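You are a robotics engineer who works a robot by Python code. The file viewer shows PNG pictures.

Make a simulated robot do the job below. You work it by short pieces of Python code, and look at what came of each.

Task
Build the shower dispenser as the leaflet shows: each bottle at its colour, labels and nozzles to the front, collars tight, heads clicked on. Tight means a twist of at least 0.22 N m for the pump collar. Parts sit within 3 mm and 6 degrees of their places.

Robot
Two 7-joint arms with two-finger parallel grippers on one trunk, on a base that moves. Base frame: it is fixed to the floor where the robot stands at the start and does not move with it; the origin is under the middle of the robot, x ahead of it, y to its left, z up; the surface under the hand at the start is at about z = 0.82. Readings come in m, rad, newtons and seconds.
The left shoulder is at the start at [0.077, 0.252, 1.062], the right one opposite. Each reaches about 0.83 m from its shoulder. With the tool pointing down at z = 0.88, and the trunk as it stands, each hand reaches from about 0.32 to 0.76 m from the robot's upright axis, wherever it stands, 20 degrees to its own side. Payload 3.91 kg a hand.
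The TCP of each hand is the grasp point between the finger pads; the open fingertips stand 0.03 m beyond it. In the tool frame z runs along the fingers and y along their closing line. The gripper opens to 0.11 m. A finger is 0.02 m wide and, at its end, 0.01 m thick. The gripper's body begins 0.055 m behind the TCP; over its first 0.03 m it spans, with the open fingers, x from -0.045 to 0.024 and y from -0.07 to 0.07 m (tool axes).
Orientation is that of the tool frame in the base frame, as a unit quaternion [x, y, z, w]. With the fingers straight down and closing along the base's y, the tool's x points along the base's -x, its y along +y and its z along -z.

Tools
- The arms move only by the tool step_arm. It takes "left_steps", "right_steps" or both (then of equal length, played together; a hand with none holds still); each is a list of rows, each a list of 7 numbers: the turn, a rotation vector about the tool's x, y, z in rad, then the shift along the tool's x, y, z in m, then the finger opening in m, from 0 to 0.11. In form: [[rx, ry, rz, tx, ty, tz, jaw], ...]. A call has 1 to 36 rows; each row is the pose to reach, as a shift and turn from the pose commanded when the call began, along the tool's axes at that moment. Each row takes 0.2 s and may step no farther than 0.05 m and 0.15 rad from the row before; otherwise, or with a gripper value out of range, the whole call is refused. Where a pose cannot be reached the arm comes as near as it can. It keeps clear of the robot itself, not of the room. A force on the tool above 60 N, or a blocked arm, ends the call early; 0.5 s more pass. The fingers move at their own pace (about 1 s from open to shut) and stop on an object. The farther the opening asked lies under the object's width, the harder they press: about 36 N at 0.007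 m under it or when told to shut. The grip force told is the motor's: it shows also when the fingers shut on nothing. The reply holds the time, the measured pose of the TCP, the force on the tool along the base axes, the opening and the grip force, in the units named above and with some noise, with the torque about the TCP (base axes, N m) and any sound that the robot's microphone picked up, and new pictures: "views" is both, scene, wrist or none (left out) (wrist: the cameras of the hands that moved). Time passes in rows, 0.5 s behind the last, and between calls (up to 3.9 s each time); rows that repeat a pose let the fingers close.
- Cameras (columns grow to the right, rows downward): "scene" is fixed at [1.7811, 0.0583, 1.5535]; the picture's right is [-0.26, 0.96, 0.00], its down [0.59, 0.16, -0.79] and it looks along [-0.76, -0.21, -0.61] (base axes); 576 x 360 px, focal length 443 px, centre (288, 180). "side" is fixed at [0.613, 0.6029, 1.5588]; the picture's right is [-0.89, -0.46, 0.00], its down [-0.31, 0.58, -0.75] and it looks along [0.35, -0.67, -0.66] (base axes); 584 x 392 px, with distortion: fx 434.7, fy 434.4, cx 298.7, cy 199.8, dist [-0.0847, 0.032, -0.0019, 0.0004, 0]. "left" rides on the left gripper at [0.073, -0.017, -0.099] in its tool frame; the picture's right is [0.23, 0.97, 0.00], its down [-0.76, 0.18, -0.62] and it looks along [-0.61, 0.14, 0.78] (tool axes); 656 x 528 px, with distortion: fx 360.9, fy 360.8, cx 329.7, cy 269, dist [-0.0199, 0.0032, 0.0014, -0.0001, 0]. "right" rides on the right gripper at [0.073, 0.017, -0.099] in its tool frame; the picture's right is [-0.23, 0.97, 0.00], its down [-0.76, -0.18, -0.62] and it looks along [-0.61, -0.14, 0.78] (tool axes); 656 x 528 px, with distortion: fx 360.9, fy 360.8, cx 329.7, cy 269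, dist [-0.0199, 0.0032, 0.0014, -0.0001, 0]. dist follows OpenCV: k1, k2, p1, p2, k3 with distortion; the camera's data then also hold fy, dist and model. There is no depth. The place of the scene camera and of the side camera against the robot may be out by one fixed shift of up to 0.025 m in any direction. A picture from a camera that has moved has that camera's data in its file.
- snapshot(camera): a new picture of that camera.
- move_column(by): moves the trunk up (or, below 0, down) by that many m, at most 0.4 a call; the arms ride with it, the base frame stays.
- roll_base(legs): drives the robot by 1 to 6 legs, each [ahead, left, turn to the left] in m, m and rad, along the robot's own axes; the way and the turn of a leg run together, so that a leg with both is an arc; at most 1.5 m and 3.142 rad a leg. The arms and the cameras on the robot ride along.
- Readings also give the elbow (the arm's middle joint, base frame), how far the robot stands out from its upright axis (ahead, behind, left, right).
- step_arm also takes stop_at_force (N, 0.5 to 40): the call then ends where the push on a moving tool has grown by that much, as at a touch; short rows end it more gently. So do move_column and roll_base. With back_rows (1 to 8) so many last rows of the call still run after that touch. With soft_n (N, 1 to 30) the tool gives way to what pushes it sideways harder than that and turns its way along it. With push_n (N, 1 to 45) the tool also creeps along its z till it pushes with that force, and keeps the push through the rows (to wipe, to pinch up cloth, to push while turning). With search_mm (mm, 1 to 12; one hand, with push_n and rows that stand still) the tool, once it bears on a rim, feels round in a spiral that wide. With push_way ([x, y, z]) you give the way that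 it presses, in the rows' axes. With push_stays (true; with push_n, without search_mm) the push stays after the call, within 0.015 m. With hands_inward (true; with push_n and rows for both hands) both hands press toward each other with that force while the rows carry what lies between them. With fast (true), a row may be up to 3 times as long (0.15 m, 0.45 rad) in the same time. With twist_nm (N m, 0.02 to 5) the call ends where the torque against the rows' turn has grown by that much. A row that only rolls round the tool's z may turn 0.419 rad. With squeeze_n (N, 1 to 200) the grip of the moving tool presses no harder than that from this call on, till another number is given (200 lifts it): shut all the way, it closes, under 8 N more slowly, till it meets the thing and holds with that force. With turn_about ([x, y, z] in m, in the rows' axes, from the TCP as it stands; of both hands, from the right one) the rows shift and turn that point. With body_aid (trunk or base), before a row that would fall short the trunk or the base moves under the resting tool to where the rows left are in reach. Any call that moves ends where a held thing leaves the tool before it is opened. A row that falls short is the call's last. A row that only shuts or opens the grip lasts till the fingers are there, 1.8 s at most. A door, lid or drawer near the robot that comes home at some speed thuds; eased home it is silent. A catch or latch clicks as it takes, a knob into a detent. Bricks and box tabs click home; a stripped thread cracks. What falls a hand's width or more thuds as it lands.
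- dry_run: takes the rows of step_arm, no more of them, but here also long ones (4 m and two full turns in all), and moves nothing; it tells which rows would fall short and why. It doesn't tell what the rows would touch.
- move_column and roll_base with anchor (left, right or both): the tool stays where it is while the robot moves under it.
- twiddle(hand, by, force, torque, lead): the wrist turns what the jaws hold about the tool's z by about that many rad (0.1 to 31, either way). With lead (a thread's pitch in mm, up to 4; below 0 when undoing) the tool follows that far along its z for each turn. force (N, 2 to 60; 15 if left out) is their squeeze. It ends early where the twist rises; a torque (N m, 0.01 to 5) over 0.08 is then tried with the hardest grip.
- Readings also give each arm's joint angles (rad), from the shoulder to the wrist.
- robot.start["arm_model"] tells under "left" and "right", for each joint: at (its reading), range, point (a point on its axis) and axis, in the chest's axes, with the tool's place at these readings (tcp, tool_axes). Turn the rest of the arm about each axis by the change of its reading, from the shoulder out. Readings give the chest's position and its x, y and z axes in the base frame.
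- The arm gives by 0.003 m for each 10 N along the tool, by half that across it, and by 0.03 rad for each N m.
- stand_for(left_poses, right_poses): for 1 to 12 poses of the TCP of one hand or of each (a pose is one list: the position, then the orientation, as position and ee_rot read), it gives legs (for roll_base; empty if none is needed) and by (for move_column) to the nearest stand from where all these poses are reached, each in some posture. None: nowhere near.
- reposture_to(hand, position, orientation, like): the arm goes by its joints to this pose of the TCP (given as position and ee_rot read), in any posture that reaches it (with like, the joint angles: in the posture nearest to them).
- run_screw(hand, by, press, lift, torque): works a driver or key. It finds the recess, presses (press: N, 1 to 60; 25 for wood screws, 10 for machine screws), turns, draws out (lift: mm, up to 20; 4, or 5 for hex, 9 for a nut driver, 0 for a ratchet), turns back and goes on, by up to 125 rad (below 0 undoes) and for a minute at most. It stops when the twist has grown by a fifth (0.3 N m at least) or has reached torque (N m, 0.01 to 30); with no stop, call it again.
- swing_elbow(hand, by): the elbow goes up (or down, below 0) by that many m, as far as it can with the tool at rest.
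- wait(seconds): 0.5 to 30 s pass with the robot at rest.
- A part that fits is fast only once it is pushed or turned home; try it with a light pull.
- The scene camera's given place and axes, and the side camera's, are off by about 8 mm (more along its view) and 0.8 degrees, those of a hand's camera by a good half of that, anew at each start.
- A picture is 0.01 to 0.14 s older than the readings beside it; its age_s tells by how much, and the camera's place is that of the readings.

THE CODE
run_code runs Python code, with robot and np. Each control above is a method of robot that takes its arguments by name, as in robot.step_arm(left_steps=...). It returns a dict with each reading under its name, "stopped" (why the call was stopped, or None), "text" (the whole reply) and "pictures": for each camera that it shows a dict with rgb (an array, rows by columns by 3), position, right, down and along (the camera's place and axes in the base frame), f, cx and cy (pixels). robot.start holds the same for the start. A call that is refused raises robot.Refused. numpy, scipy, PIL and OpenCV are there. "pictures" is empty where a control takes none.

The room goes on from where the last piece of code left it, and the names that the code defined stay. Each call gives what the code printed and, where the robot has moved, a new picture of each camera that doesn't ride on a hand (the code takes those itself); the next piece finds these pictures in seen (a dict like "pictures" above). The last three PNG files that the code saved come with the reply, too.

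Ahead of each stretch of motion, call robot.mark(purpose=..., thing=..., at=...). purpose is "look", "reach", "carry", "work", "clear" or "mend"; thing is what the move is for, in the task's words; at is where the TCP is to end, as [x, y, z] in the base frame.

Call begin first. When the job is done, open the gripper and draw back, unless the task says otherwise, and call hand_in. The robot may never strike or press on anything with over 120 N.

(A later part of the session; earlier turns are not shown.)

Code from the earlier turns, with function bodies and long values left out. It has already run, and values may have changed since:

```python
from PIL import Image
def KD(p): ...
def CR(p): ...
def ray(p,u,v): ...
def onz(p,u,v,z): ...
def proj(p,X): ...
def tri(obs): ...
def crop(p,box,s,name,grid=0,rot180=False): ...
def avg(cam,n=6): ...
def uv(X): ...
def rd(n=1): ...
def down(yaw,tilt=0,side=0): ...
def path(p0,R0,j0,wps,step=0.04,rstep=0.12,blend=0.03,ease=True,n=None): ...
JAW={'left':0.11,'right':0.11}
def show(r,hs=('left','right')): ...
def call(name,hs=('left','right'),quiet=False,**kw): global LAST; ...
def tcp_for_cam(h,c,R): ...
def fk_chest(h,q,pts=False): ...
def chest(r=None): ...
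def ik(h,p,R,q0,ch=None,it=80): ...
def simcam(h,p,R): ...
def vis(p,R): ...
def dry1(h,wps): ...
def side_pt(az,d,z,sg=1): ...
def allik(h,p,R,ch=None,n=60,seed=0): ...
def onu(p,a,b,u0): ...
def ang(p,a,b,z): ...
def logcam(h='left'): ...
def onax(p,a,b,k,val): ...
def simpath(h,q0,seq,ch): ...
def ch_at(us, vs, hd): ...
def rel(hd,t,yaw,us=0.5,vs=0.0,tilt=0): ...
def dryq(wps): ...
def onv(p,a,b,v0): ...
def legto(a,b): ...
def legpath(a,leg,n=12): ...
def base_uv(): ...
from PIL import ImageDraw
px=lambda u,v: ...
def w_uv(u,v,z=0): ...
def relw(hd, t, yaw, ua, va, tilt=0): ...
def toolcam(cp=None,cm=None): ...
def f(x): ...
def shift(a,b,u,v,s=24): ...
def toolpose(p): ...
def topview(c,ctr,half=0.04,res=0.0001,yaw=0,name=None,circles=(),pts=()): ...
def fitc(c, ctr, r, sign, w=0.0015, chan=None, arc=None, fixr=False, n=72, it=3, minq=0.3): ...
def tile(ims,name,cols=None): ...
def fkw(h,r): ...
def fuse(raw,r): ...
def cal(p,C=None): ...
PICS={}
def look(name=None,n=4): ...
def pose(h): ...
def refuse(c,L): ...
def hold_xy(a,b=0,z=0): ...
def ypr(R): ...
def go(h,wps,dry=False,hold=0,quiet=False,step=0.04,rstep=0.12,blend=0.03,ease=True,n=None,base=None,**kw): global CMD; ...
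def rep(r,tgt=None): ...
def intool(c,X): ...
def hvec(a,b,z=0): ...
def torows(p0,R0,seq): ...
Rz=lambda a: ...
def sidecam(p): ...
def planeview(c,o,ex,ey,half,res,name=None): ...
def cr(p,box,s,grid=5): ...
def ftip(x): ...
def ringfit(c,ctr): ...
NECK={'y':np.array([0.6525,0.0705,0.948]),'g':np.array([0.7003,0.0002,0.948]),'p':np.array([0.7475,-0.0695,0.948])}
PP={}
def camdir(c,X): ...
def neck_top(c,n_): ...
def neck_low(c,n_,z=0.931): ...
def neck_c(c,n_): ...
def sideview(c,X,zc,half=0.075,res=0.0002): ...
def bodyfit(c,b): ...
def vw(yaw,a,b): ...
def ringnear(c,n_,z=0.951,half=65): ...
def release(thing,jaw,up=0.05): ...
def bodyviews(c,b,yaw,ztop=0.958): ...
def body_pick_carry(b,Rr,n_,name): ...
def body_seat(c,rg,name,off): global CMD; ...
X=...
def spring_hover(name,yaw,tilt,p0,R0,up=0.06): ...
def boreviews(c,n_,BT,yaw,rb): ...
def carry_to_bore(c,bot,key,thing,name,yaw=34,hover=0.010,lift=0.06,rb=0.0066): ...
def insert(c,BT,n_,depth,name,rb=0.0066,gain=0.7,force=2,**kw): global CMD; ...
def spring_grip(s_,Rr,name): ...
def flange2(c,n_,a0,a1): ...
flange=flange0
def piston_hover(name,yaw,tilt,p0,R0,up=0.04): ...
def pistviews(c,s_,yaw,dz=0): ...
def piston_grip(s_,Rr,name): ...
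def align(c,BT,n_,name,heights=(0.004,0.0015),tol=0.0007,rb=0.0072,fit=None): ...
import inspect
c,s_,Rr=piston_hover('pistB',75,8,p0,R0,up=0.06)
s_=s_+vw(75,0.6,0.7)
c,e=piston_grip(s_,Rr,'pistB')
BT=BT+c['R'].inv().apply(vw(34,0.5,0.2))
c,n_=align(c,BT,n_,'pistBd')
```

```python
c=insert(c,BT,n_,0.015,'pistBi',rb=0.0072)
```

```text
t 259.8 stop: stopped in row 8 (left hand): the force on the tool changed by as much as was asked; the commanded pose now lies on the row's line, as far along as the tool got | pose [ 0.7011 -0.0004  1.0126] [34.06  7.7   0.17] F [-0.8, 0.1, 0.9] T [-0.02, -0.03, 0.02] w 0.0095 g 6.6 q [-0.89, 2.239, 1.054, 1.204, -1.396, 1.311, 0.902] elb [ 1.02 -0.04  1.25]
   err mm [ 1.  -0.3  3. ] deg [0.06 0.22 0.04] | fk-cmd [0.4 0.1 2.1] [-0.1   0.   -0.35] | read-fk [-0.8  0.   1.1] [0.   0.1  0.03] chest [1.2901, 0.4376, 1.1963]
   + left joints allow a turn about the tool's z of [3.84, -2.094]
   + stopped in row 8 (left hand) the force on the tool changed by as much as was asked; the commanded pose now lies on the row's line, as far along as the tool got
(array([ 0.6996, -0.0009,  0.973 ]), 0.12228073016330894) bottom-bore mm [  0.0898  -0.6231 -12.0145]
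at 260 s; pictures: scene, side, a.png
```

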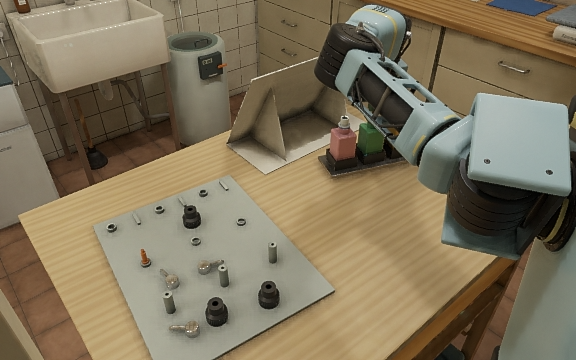

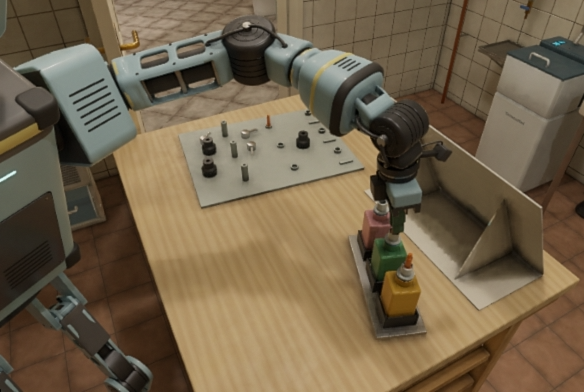

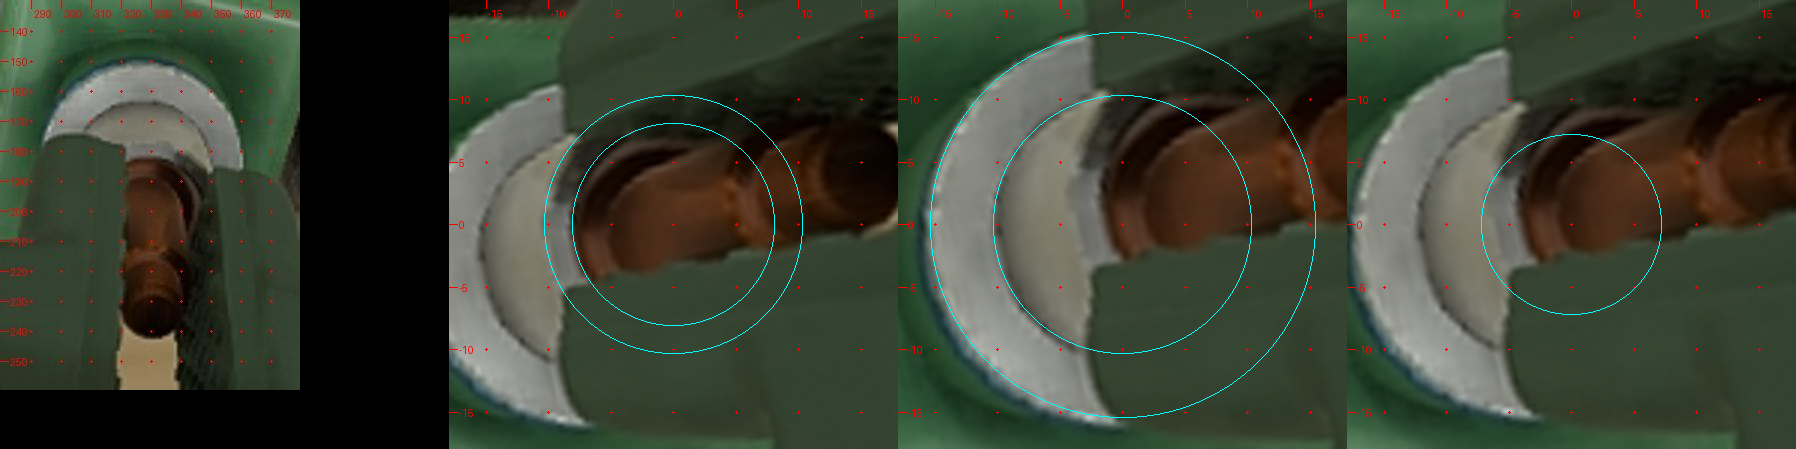

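```python
p0,R0=release('piston',0.026)
cg=look('pistBr')
tile([cr(cg,(270,120,390,270),4,10),sideview(cg,n_,0.985,0.04,0.00015)],'b.png')
res=piston_hover('pistA',87,8,p0,R0,up=0.06)
if res: c,s_,Rr=res
```

```text
t 265.9 stop: None | pose [ 1.2208 -0.4058  0.9113] [86.89  7.88  0.2 ] F [0.0, -0.6, -0.6] T [0.01, -0.01, -0.02] w 0.0297 g 0.0 q [-0.593, 0.958, 1.323, 1.121, -2.056, 1.534, 0.538] elb [ 1.37 -0.11  1.09]
   err mm [-0.5 -0.1 -0.1] deg [ 0.13  0.19 -0.14] | fk-cmd [-0.2  0.6 -0.8] [ 0.13  0.24 -0.06] | read-fk [-1.4 -0.7  0.5] [ 0.01 -0.02 -0.08] chest [1.2895, 0.4373, 1.1943]
   + left joints allow a turn about the tool's z of [3.491, -2.793]
at 266 s; pictures: scene, side, b.png, a.png
```

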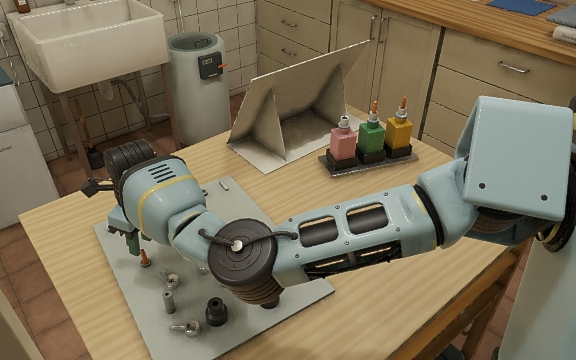

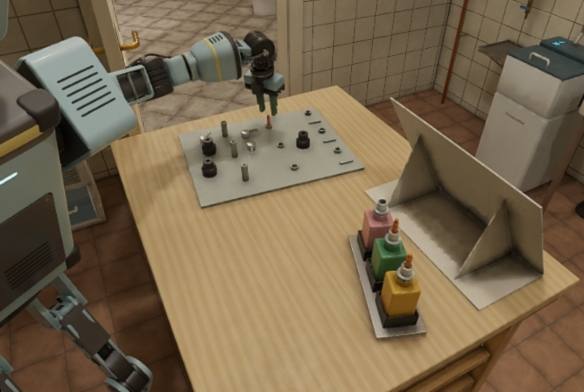

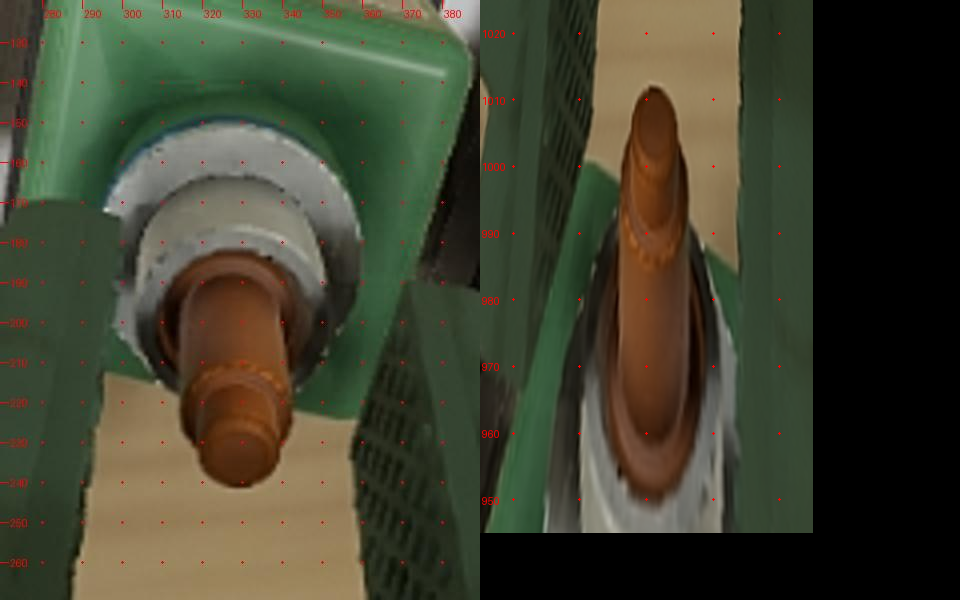

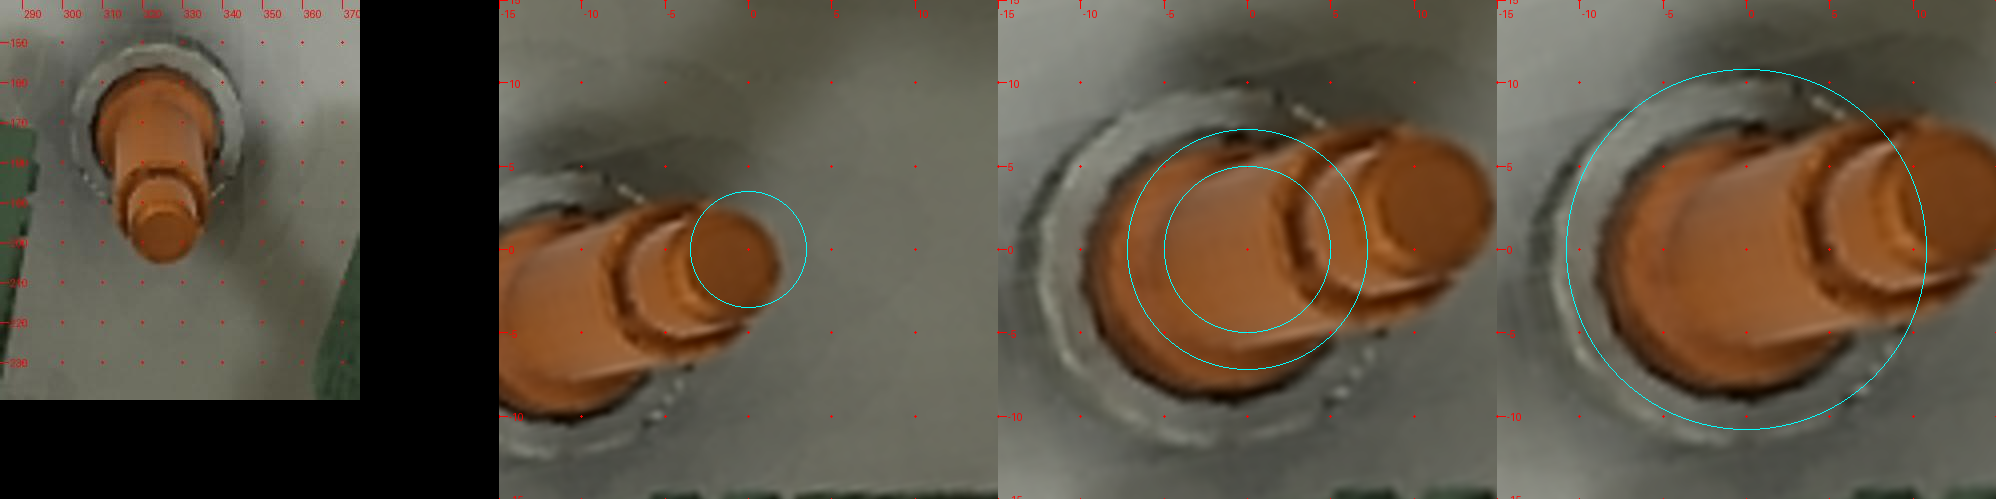

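```python
s_=s_+vw(87,-1.5,-0.9)
c,e=piston_grip(s_,Rr,'pistA')
```

```text
t 268.4 stop: None | pose [ 1.2213 -0.4066  0.8806] [87.15  8.24 -0.07] F [0.8, 0.6, -0.4] T [-0.01, 0.0, 0.0] w 0.0095 g 8.4 q [-0.553, 0.949, 1.237, 1.084, -2.061, 1.461, 0.534] elb [ 1.37 -0.11  1.08]
   err mm [-0.3  0.1  0. ] deg [ 0.01  0.03 -0.04] | fk-cmd [-0.7  1.2 -1.2] [-0.11  0.18 -0.03] | read-fk [-1.9 -0.4  0.8] [-0.03  0.02  0.08] chest [1.2895, 0.4374, 1.1943]
   + left_mean force [0.05, 0.07, -0.08]
   + left joints allow a turn about the tool's z of [3.491, -2.793]
grasp point [ 1.2212 -0.4089  0.8577]
at 268 s; pictures: scene, side, b.png
```

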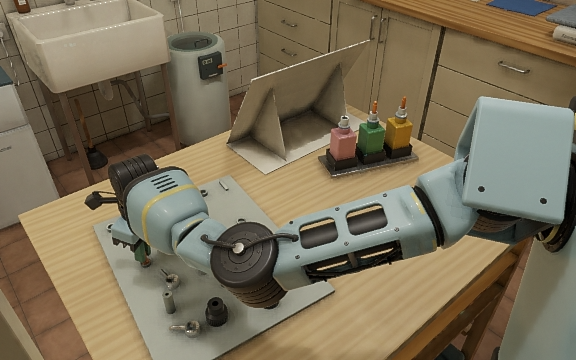

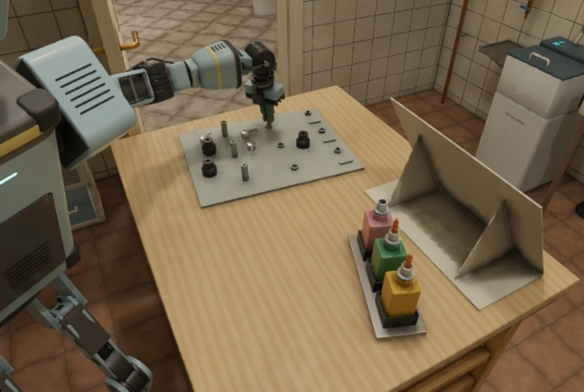

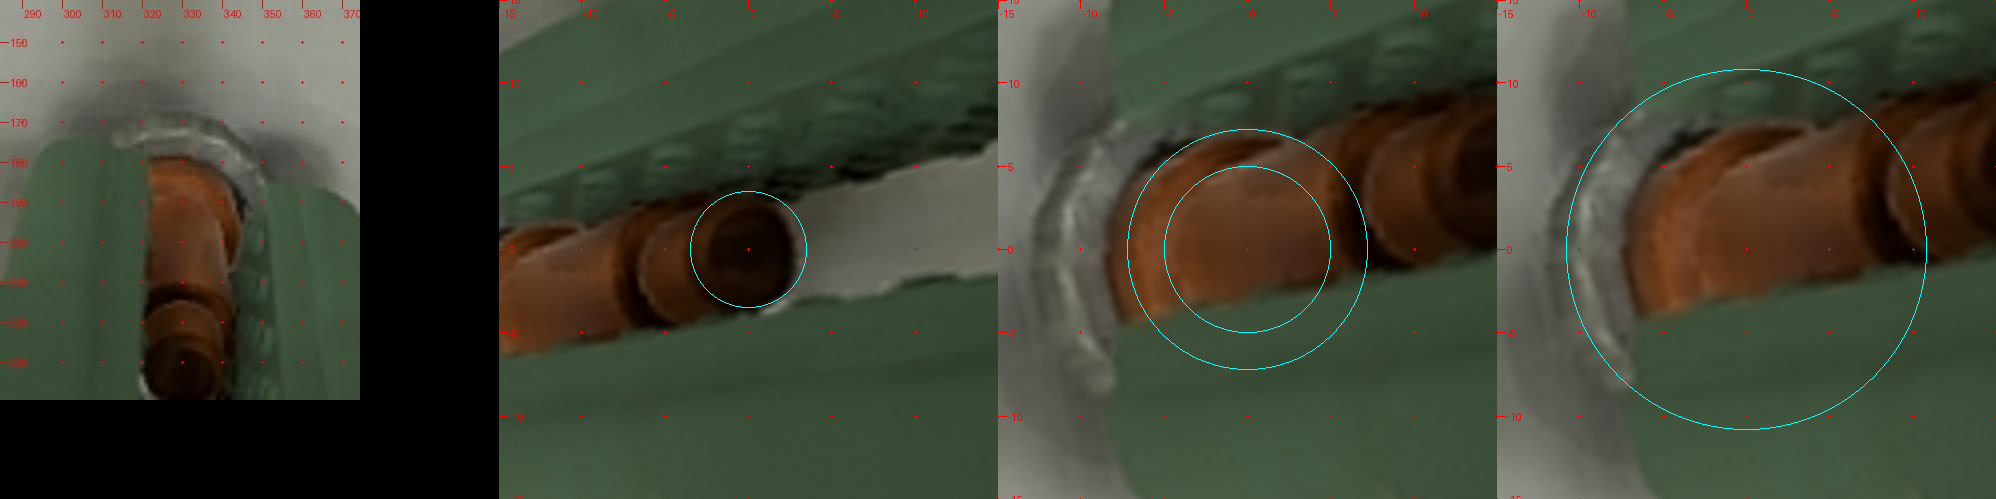

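```python
c,BT,R2,n_=carry_to_bore(c,np.r_[e[:2],0.829]+vw(87,-0.1,-0.2),'p','piston','pistA',rb=0.0072)
c,n_=align(c,BT,n_,'pistAd')
```

```text
t 272.8 stop: None | pose [ 0.7506 -0.0699  1.0355] [34.18  8.09 -0.09] F [-0.5, -0.1, -0.4] T [-0.02, 0.01, -0.01] w 0.0095 g 7.2 q [-0.862, 2.011, 1.161, 1.325, -1.511, 1.419, 0.826] elb [ 1.08 -0.09  1.23]
   err mm [ 0.9 -0.4  0.9] deg [ 0.07 -0.14  0.18] | fk-cmd [-0.2  0.8  1.8] [0.01 0.05 0.19] | read-fk [-0.7 -0.2 -2.4] [-0.1  -0.05  0.15] chest [1.2902, 0.4373, 1.1988]
   + left joints allow a turn about the tool's z of [3.84, -2.094]
(array([ 0.7472, -0.0704,  0.973 ]), 0.0669009714926701) bottom-bore mm [ 1.6419 -0.9577 10.8879]
(array([ 0.7474, -0.0703,  0.973 ]), 0.08383283542766959) bottom-target mm [-0.9148 -0.6451  4.2097]
(array([ 0.7474, -0.0707,  0.973 ]), 0.126057825099995) bottom-target mm [-0.1743  0.9088  1.3865]
at 274 s; pictures: scene, side, a.png
```

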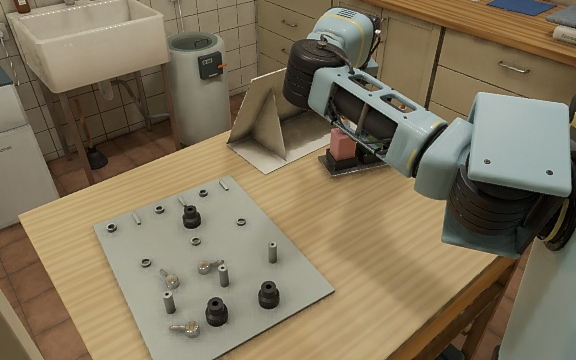

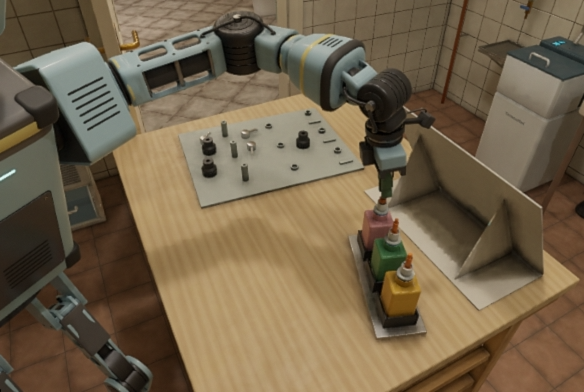

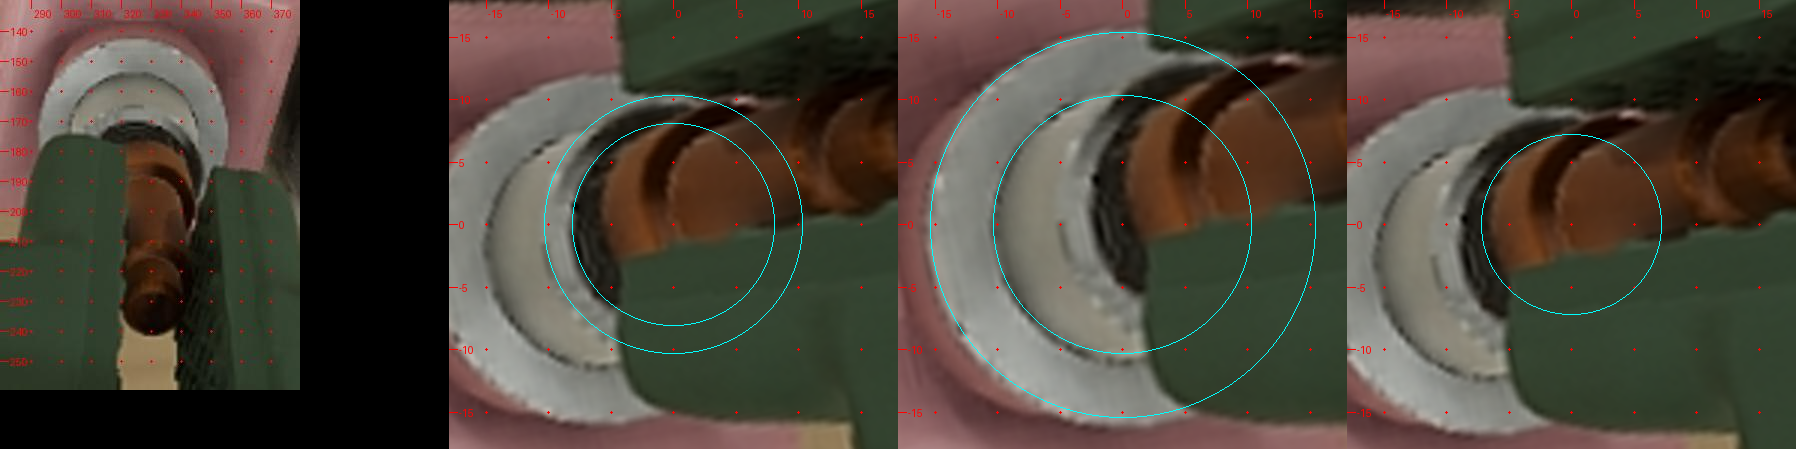

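```python
c=insert(c,BT,n_,0.015,'pistAi',rb=0.0072)
```

```text
t 275.3 stop: stopped in row 3 (left hand): the force on the tool changed by as much as was asked; the commanded pose now lies on the row's line, as far along as the tool got | pose [ 0.749  -0.0684  1.0263] [34.27  8.05 -0.08] F [0.7, -0.2, -0.2] T [-0.01, -0.01, 0.0] w 0.0095 g 7.8 q [-0.874, 2.018, 1.147, 1.321, -1.508, 1.395, 0.831] elb [ 1.08 -0.09  1.23]
   err mm [ 0.   0.6 16.6] deg [0.02 0.01 0.01] | fk-cmd [-1.2  0.9 18.4] [-0.02  0.03  0.3 ] | read-fk [-0.2 -0.4 -0.4] [0.04 0.01 0.03] chest [1.2904, 0.4372, 1.1987]
   + left joints allow a turn about the tool's z of [3.84, -2.094]
   + stopped in row 3 (left hand) the force on the tool changed by as much as was asked; the commanded pose now lies on the row's line, as far along as the tool got
(array([ 0.7473, -0.0705,  0.973 ]), 0.09504430848971107) bottom-bore mm [0.0283 0.6458 1.6274]
at 275 s; pictures: scene, side, a.png
```

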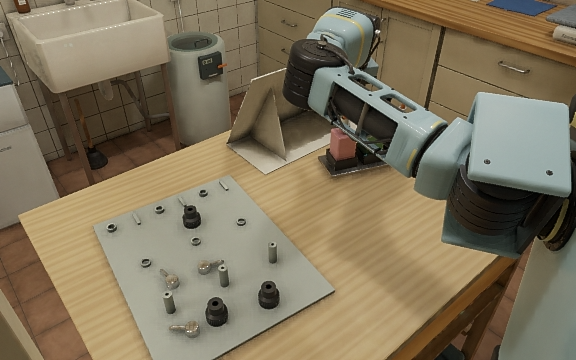

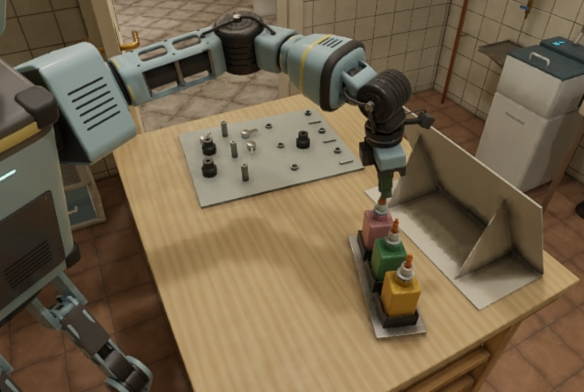

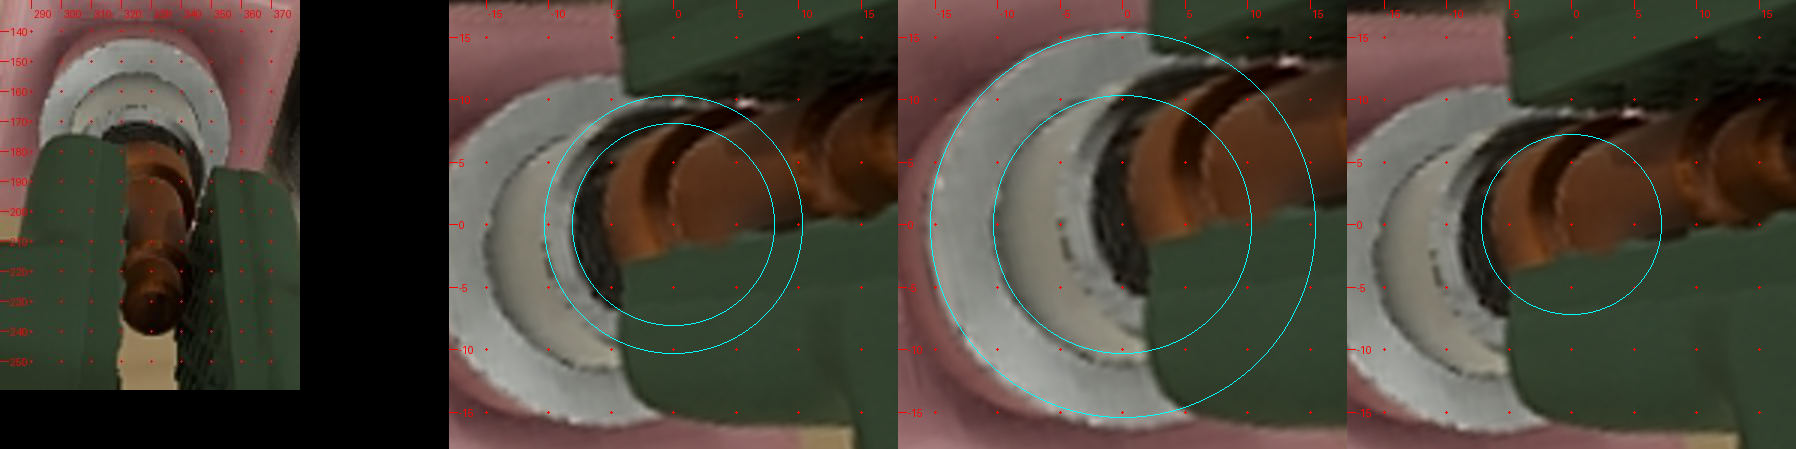

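```python
BT=BT+c['R'].inv().apply(vw(34,0.3,0.3))
n_=np.array([0.7473,-0.0705,0.973])
p0,R0=pose('left');d=n_-(p0+R0.apply(BT));print(d*1000)
r=go('left',[(p0+[d[0],d[1],0.0003],None,None)],n=2,quiet=True)
c=look('pistAe');f_=flange(c,n_);print(f_,(c['tcp']+c['R'].apply(BT)-f_[0])*1000)
n_=f_[0]
c=insert(c,BT,n_,0.015,'pistAi2',rb=0.0072,gain=0.5,soft_n=1.5,force=2.5)
```

```text
[-0.1087 -1.0737 -1.6274]
(array([ 0.7471, -0.0702,  0.973 ]), 0.13704850068896757) [0.3806 0.3081 1.1709]
t 277.7 stop: stopped in row 7 (left hand): the force on the tool changed by as much as was asked; the commanded pose now lies on the row's line, as far along as the tool got | pose [ 0.7487 -0.0695  1.0127] [34.18  8.1  -0.1 ] F [-0.2, 0.2, 1.4] T [-0.02, 0.01, -0.02] w 0.0095 g 7.4 q [-0.892, 2.018, 1.131, 1.321, -1.508, 1.361, 0.831] elb [ 1.07 -0.09  1.23]
   err mm [-0.2 -0.5  3.1] deg [-0.02  0.09  0.03] | fk-cmd [0.  0.  3.5] [-0.05  0.08 -0.1 ] | read-fk [-1.2  0.6 -2.1] [ 0.12 -0.17 -0.03] chest [1.2903, 0.4372, 1.1988]
   + left joints allow a turn about the tool's z of [3.84, -2.094]
   + stopped in row 7 (left hand) the force on the tool changed by as much as was asked; the commanded pose now lies on the row's line, as far along as the tool got
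(array([ 0.7471, -0.0708,  0.973 ]), 0.10037295042683754) bottom-bore mm [ -0.1064   0.2295 -11.9184]
at 278 s; pictures: scene, side, a.png
```

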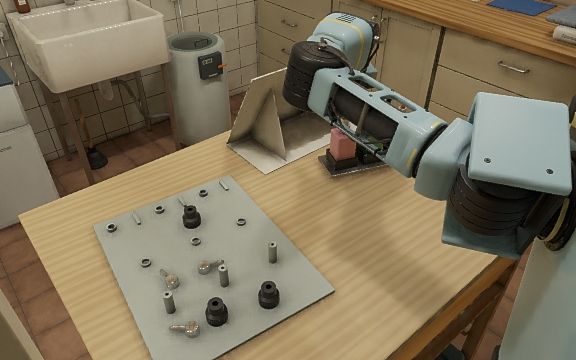

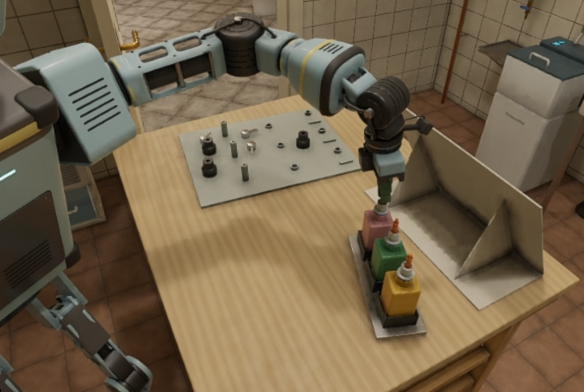

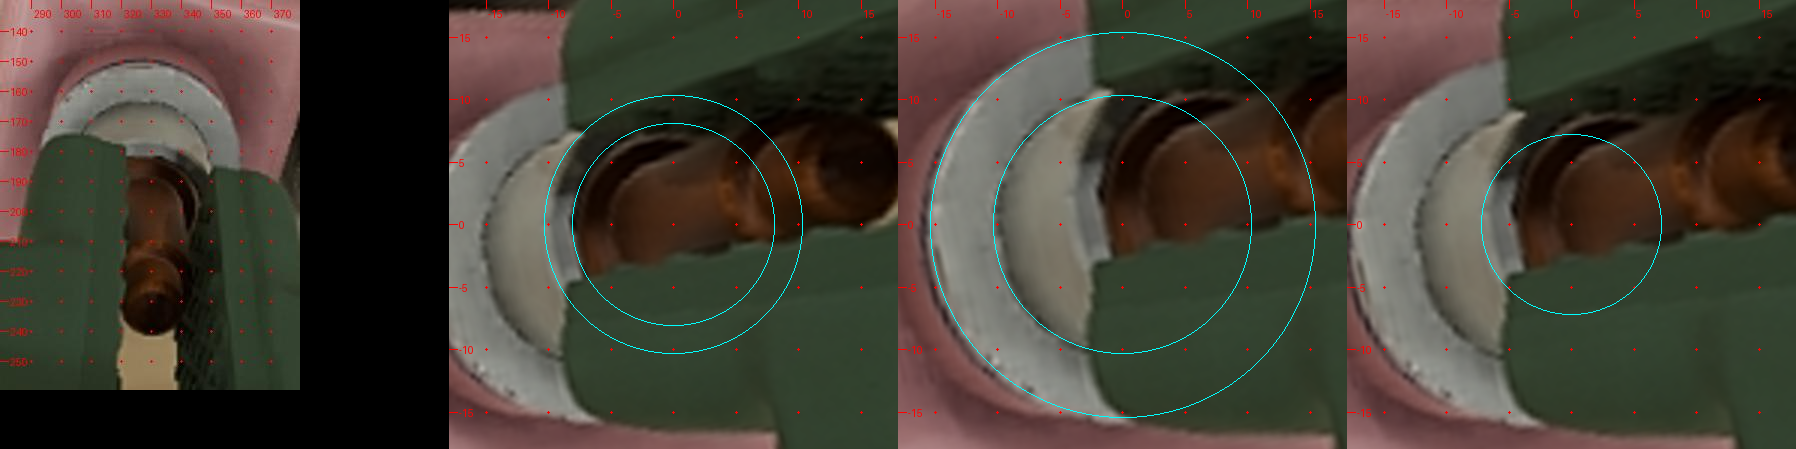

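```python
print([k for k in PICS][-60:])
print({k:np.round(v,4) for k,v in PP.items()})
ims=[]
for k in ['pistBa','pistBb','pistAa','pistCa']:
    if k in PICS: ims.append(Image.fromarray(PICS[k]['rgb']))
tile(ims,'a.png',2)
```

```text
['ra2', 'ra3', 'rp1', 'rp2', 'rp3', 'b1a', 'b1b', 'b1c', 'b1d', 'b1e', 'b1f', 'b2a', 'b2b', 'b2c', 'b2d', 'b2e', 'b2f', 'b3a', 'b3b', 'b3c', 'b3d', 'b3e', 'b3f', 'springBa', 'springBb', 'springBc', 'springBd', 'springBe', 'springBf', 'springBg', 'springCa', 'springCb', 'springCc', 'springCf', 'springCg', 'springAa', 'springAb', 'springAc', 'springAf', 'springAg', 'pistCa', 'pistCb', 'pistCc', 'pistCd0', 'pistCi', 'pistCr', 'pistBa', 'pistBb', 'pistBc', 'pistBd0', 'pistBi', 'pistBr', 'pistAa', 'pistAb', 'pistAc', 'pistAd0', 'pistAd1', 'pistAi', 'pistAe', 'pistAi2']
{'body1': array([ 1.141 , -0.1521,  0.9569]), 'body2': array([ 1.2278, -0.2287,  0.9571]), 'col1': array([ 1.2424, -0.1284,  0.8692]), 'col2': array([ 1.3058, -0.213 ,  0.87  ]), 'col3': array([ 1.0797, -0.369 ,  0.8741]), 'pistC': array([ 1.0486, -0.2576,  0.8723]), 'pistB': array([ 1.1349, -0.3337,  0.8735]), 'headC': array([ 1.2049, -0.2839,  0.8432]), 'headA': array([ 1.3469, -0.2433,  0.8416]), 'springB': array([ 0.976 , -0.3856,  0.863 ]), 'body3': array([ 1.3146, -0.3059,  0.9571]), 'springA': array([ 1.1472, -0.5366,  0.864 ]), 'springC': array([ 1.0618, -0.4611,  0.8658]), 'pistA': array([ 1.2212, -0.4079,  0.8697])}
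at 278 s; pictures: a.png
```

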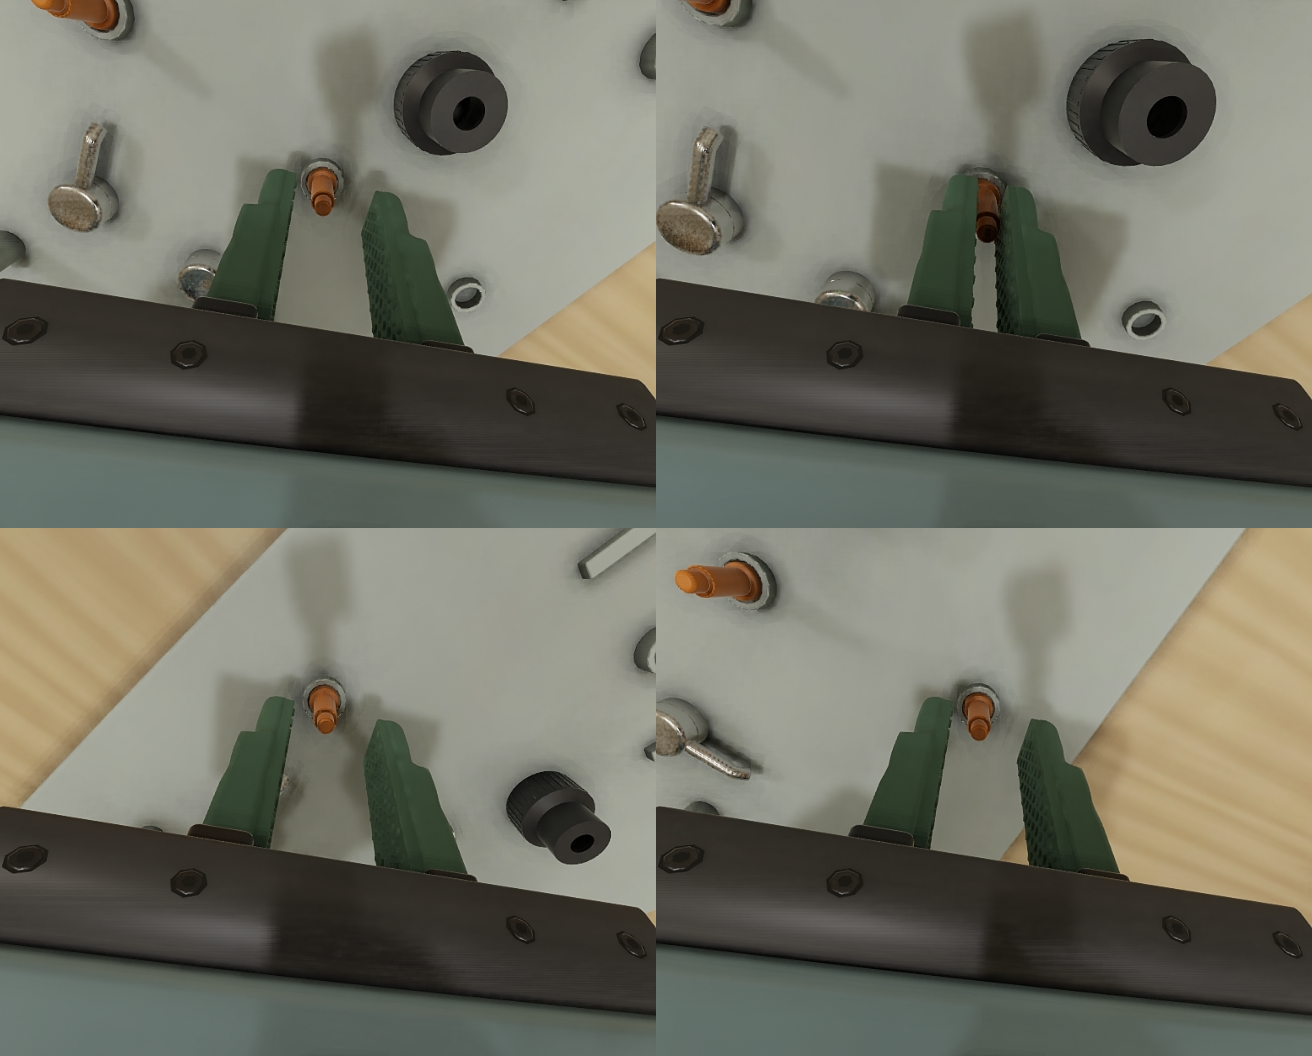

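```python
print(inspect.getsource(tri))
X=tri([(PICS['pistBa'],(469,113.5)),(PICS['pistBb'],(510.5,116.5)),(PICS['pistAa'],(582,315))]);print(X)
```

```text
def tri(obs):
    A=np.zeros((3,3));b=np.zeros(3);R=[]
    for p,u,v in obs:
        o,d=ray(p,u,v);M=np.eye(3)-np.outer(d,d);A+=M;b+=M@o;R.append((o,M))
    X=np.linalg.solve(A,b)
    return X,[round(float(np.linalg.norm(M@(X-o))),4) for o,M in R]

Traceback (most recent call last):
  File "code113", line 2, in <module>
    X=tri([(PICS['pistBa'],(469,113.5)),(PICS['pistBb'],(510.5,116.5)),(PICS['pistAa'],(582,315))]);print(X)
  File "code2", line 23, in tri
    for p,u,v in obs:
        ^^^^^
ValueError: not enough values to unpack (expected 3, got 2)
at 278 s; pictures: none, as the robot has not moved
```

```python
X,er=tri([(PICS['pistBa'],469,113.5),(PICS['pistBb'],510.5,116.5),(PICS['pistAa'],582,315)]);print(X,er)
for k in ['pistBa','pistBb','pistAa']:
    o=fitc(PICS[k],X,0.0055,1);o2=fitc(PICS[k],X,0.014,0,w=0.002);print(k,o[:3],o2[:3])
def overlay(c,circs,box,scale=4):
    im=Image.fromarray(c['rgb']).crop(box).resize(((box[2]-box[0])*scale,(box[3]-box[1])*scale),Image.BICUBIC)
    a=np.array(im).astype(float);a=255*(a/255)**0.6;im=Image.fromarray(a.astype('uint8'));d=ImageDraw.Draw(im)
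    th=np.linspace(0,2*np.pi,60)
    for C,r in circs:
        P=np.array(C)+np.stack([r*np.cos(th),r*np.sin(th),0*th],1);q=(proj(c,P)+0.5-box[:2])*scale
        for x,y in q: d.ellipse([x-.7,y-.7,x+.7,y+.7],fill='cyan')
    return im
def colcircs(X):
    zt=X[2]
    return [([X[0],X[1],zt],0.0055),([X[0],X[1],zt],0.014),([X[0],X[1],0.854],0.014),([X[0],X[1],0.849],0.020),([X[0],X[1],0.829],0.020)]
tile([overlay(PICS['pistBa'],colcircs(X),(380,35,520,175)),overlay(PICS['pistBb'],colcircs(X),(400,25,570,175),3),overlay(PICS['pistAa'],colcircs(X),(495,230,625,350),5)],'a.png')
```

```text
[ 1.0791 -0.3673  0.8722] [0.0002, 0.0003, 0.0003]
pistBa (array([ 1.0795, -0.3673,  0.8722]), np.float64(0.00595870892154004), 0.02705089564871777) (array([ 1.0795, -0.3674,  0.8722]), np.float64(0.014492181984592501), 0.03884129646590344)
pistBb (array([ 1.0791, -0.3668,  0.8722]), np.float64(0.005954958163901643), 0.018064464355834527) (array([ 1.0792, -0.3669,  0.8722]), np.float64(0.014530305734183575), 0.03715851683537379)
pistAa (array([ 1.0789, -0.3674,  0.8722]), np.float64(0.005945984022426274), 0.03949092219356293) (array([ 1.079 , -0.3675,  0.8722]), np.float64(0.014541888640165321), 0.08060478363596489)
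at 278 s; pictures: a.png
```

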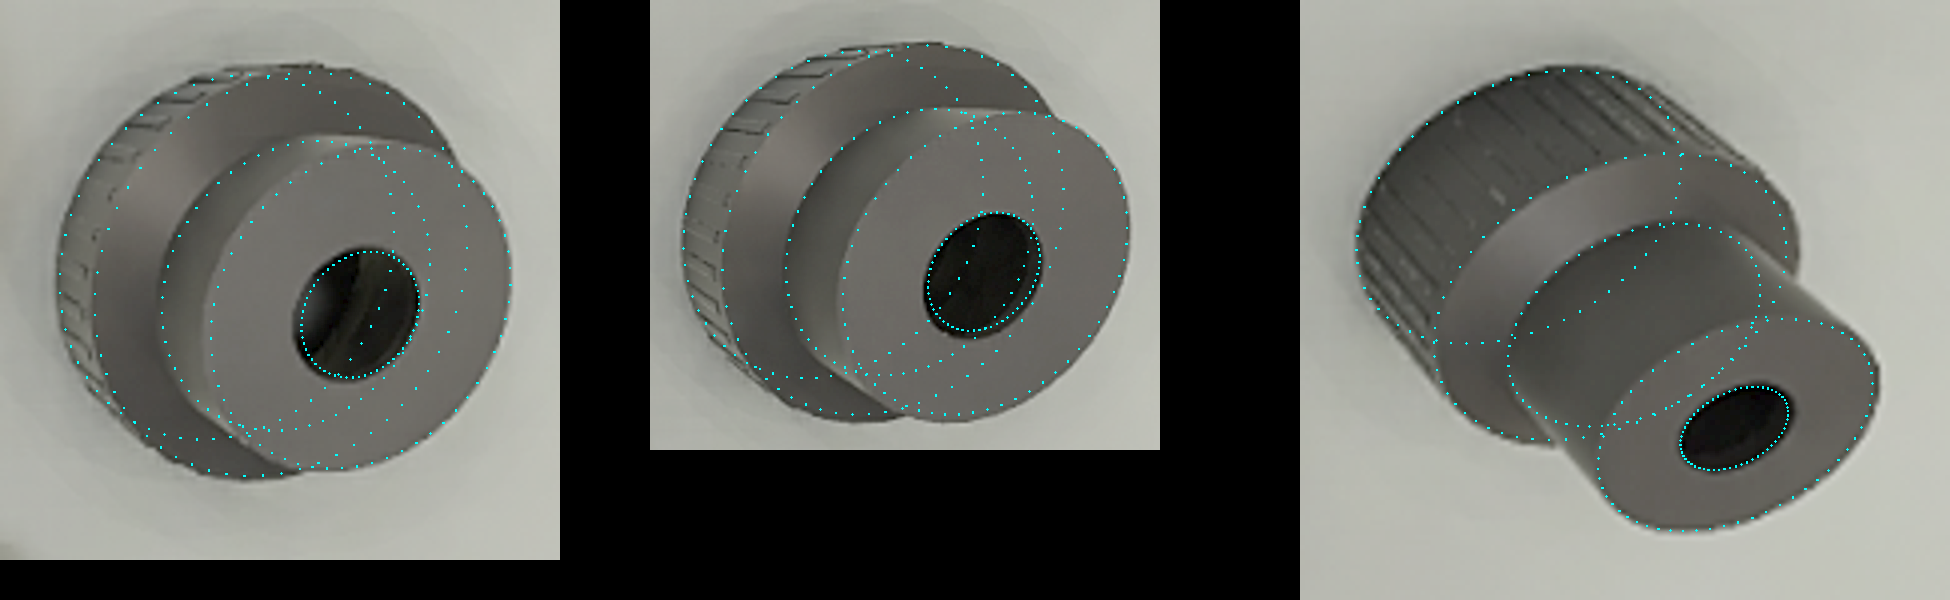

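```python
m=robot.start['arm_model']['left'];print(m.keys() if isinstance(m,dict) else m)
try:
    print([j['range'] for j in m['joints']])
except Exception as ex: print(ex)
def dryseq(wps,step=0.05,rstep=0.3):
    p0,R0=pose('left');seq=path(p0,R0,JAW['left'],wps,step,rstep,0.0,False,None);rows=torows(p0,R0,seq)
    r=robot.dry_run(left_steps=rows);return len(rows),r['text']
for k in 'ygp':
    N=np.r_[NECK[k][:2],0]
    print(k,dryseq([(N+[0,0,1.065],down(130,0),None),(N+[0,0,0.975],down(130,0),None),(N+[0,0,0.972],down(20,0),None),(N+[0,0,0.970],down(-90,0),None),(N+[0,0,0.968],down(-170,0),None)]))
```

```text
dict_keys(['at', 'range', 'point', 'axis', 'slides', 'tcp', 'tool_axes'])
'joints'
y (25, 'every row is in reach')
g (25, 'every row is in reach')
p (25, 'every row is in reach')
at 278 s; pictures: scene, side
```

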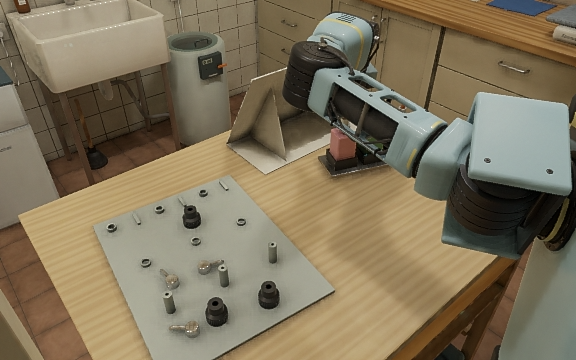

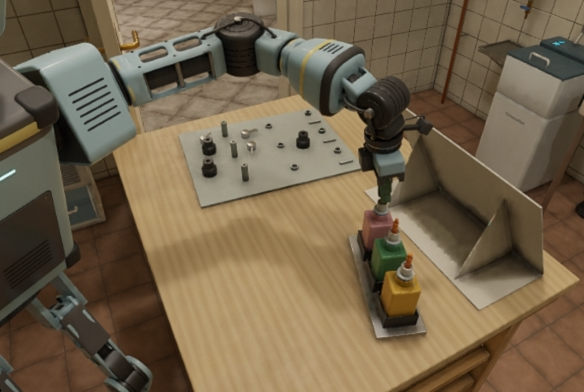

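```python
print(np.array(m['range']).round(3));print(np.array(m['axis']).round(3));print(np.array(m['point']).round(3));print(m['tcp'],m['tool_axes'],m['at'])
```

```text
[[-1.152  2.967]
 [-0.401  2.566]
 [-2.566  2.566]
 [ 0.035  2.513]
 [-2.862  2.862]
 [-2.007  2.007]
 [-3.002  3.002]]
[[ 0.    -1.     0.   ]
 [-0.765  0.     0.644]
 [-0.504 -0.621 -0.6  ]
 [ 0.846 -0.215 -0.488]
 [-0.139  0.795 -0.591]
 [ 0.743  0.478  0.468]
 [-0.533  0.001  0.846]]
[[0.02  0.182 0.   ]
 [0.02  0.252 0.   ]
 [0.07  0.314 0.06 ]
 [0.193 0.436 0.219]
 [0.222 0.375 0.296]
 [0.251 0.209 0.419]
 [0.28  0.209 0.373]]
[0.3524, 0.2088, 0.2587] [[-0.8459, -0.0008, -0.5334], [-0.0003, 1.0, -0.0011], [0.5334, -0.0008, -0.8459]] [2.44241, 0.67021, -1.29242, 1.64043, -1.26903, 2.00992, -2.06804]
at 278 s; pictures: none, as the robot has not moved
```

```python
ZT=0.8722;CG=0.863
PP['col3']=np.array([1.0792,-0.3672,ZT])
def colfit(c,X):
    o=fitc(c,X,0.00595,1,w=0.004,fixr=True);o=fitc(c,o[0],0.00595,1);o2=fitc(c,o[0],0.0145,0,w=0.0012)
    print('hole',o[0],round(o[1]*1000,2),round(o[2],3),'boss',o2[0],round(o2[1]*1000,2),round(o2[2],3));return o[0]
def collar_hover(name,yaw,p0,R0,up=0.06,yawmid=None):
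    s_=PP[name].copy();s_[2]=ZT;Rr=down(yaw,0);g=np.r_[s_[:2],CG]
    ym=(yaw+ypr(R0)[0])/2 if yawmid is None else yawmid
    w=[(p0+[0,0,up],R0,None),(w_uv(0.5,0.40,1.05),down(ym,-ypr(R0)[1]/2),0.06),(g+[0,0,0.10],Rr,0.06),(g+[0,0,0.045],Rr,None)]
    if not go('left',w+[(g-[0,0,0.003],None,None)],dry=True): return
    robot.mark(purpose='reach',thing='pump collar',at=list(g))
    go('left',w,blend=0.03,rstep=0.14)
    c=look(name+'a');s_=colfit(c,s_)
    tile([Image.fromarray(c['rgb']),topview(c,s_,0.025,0.0001,yaw=yaw,circles=[(s_,0.006),(s_,0.0145)])],'a.png')
    return c,s_,Rr
print(w_uv(0.5,0.40,1.05))
p0,R0=release('piston',0.026)
cg=look('pistAr')
tile([cr(cg,(270,120,390,270),4,10),sideview(cg,n_,0.985,0.04,0.00015)],'b.png')
res=collar_hover('col1',135,p0,R0)
if res: c,s_,Rr=res
```

```text
[ 0.9818 -0.1566  1.05  ]
t 282.3 stop: None | pose [ 1.2437 -0.1275  0.9078] [135.1   -0.28   0.  ] F [-0.4, 0.8, 0.5] T [-0.02, 0.01, 0.03] w 0.0598 g 0.0 q [-0.831, 0.408, 1.265, 2.253, -1.929, 1.677, 1.972] elb [1.52 0.01 1.08]
   err mm [ 1.2  0.9 -0.2] deg [0.2 0.2 0.1] | fk-cmd [ 1.6  0.9 -0.4] [0.16 0.23 0.11] | read-fk [-1.2 -0.1  0.2] [-0.   -0.08 -0.06] chest [1.292, 0.4381, 1.1996]
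   + left joints allow a turn about the tool's z of [5.061, -1.047]
hole [ 1.2441 -0.1283  0.8722] 5.91 0.03 boss [ 1.2442 -0.1284  0.8722] 14.54 0.067
at 282 s; pictures: scene, side, b.png, a.png
```

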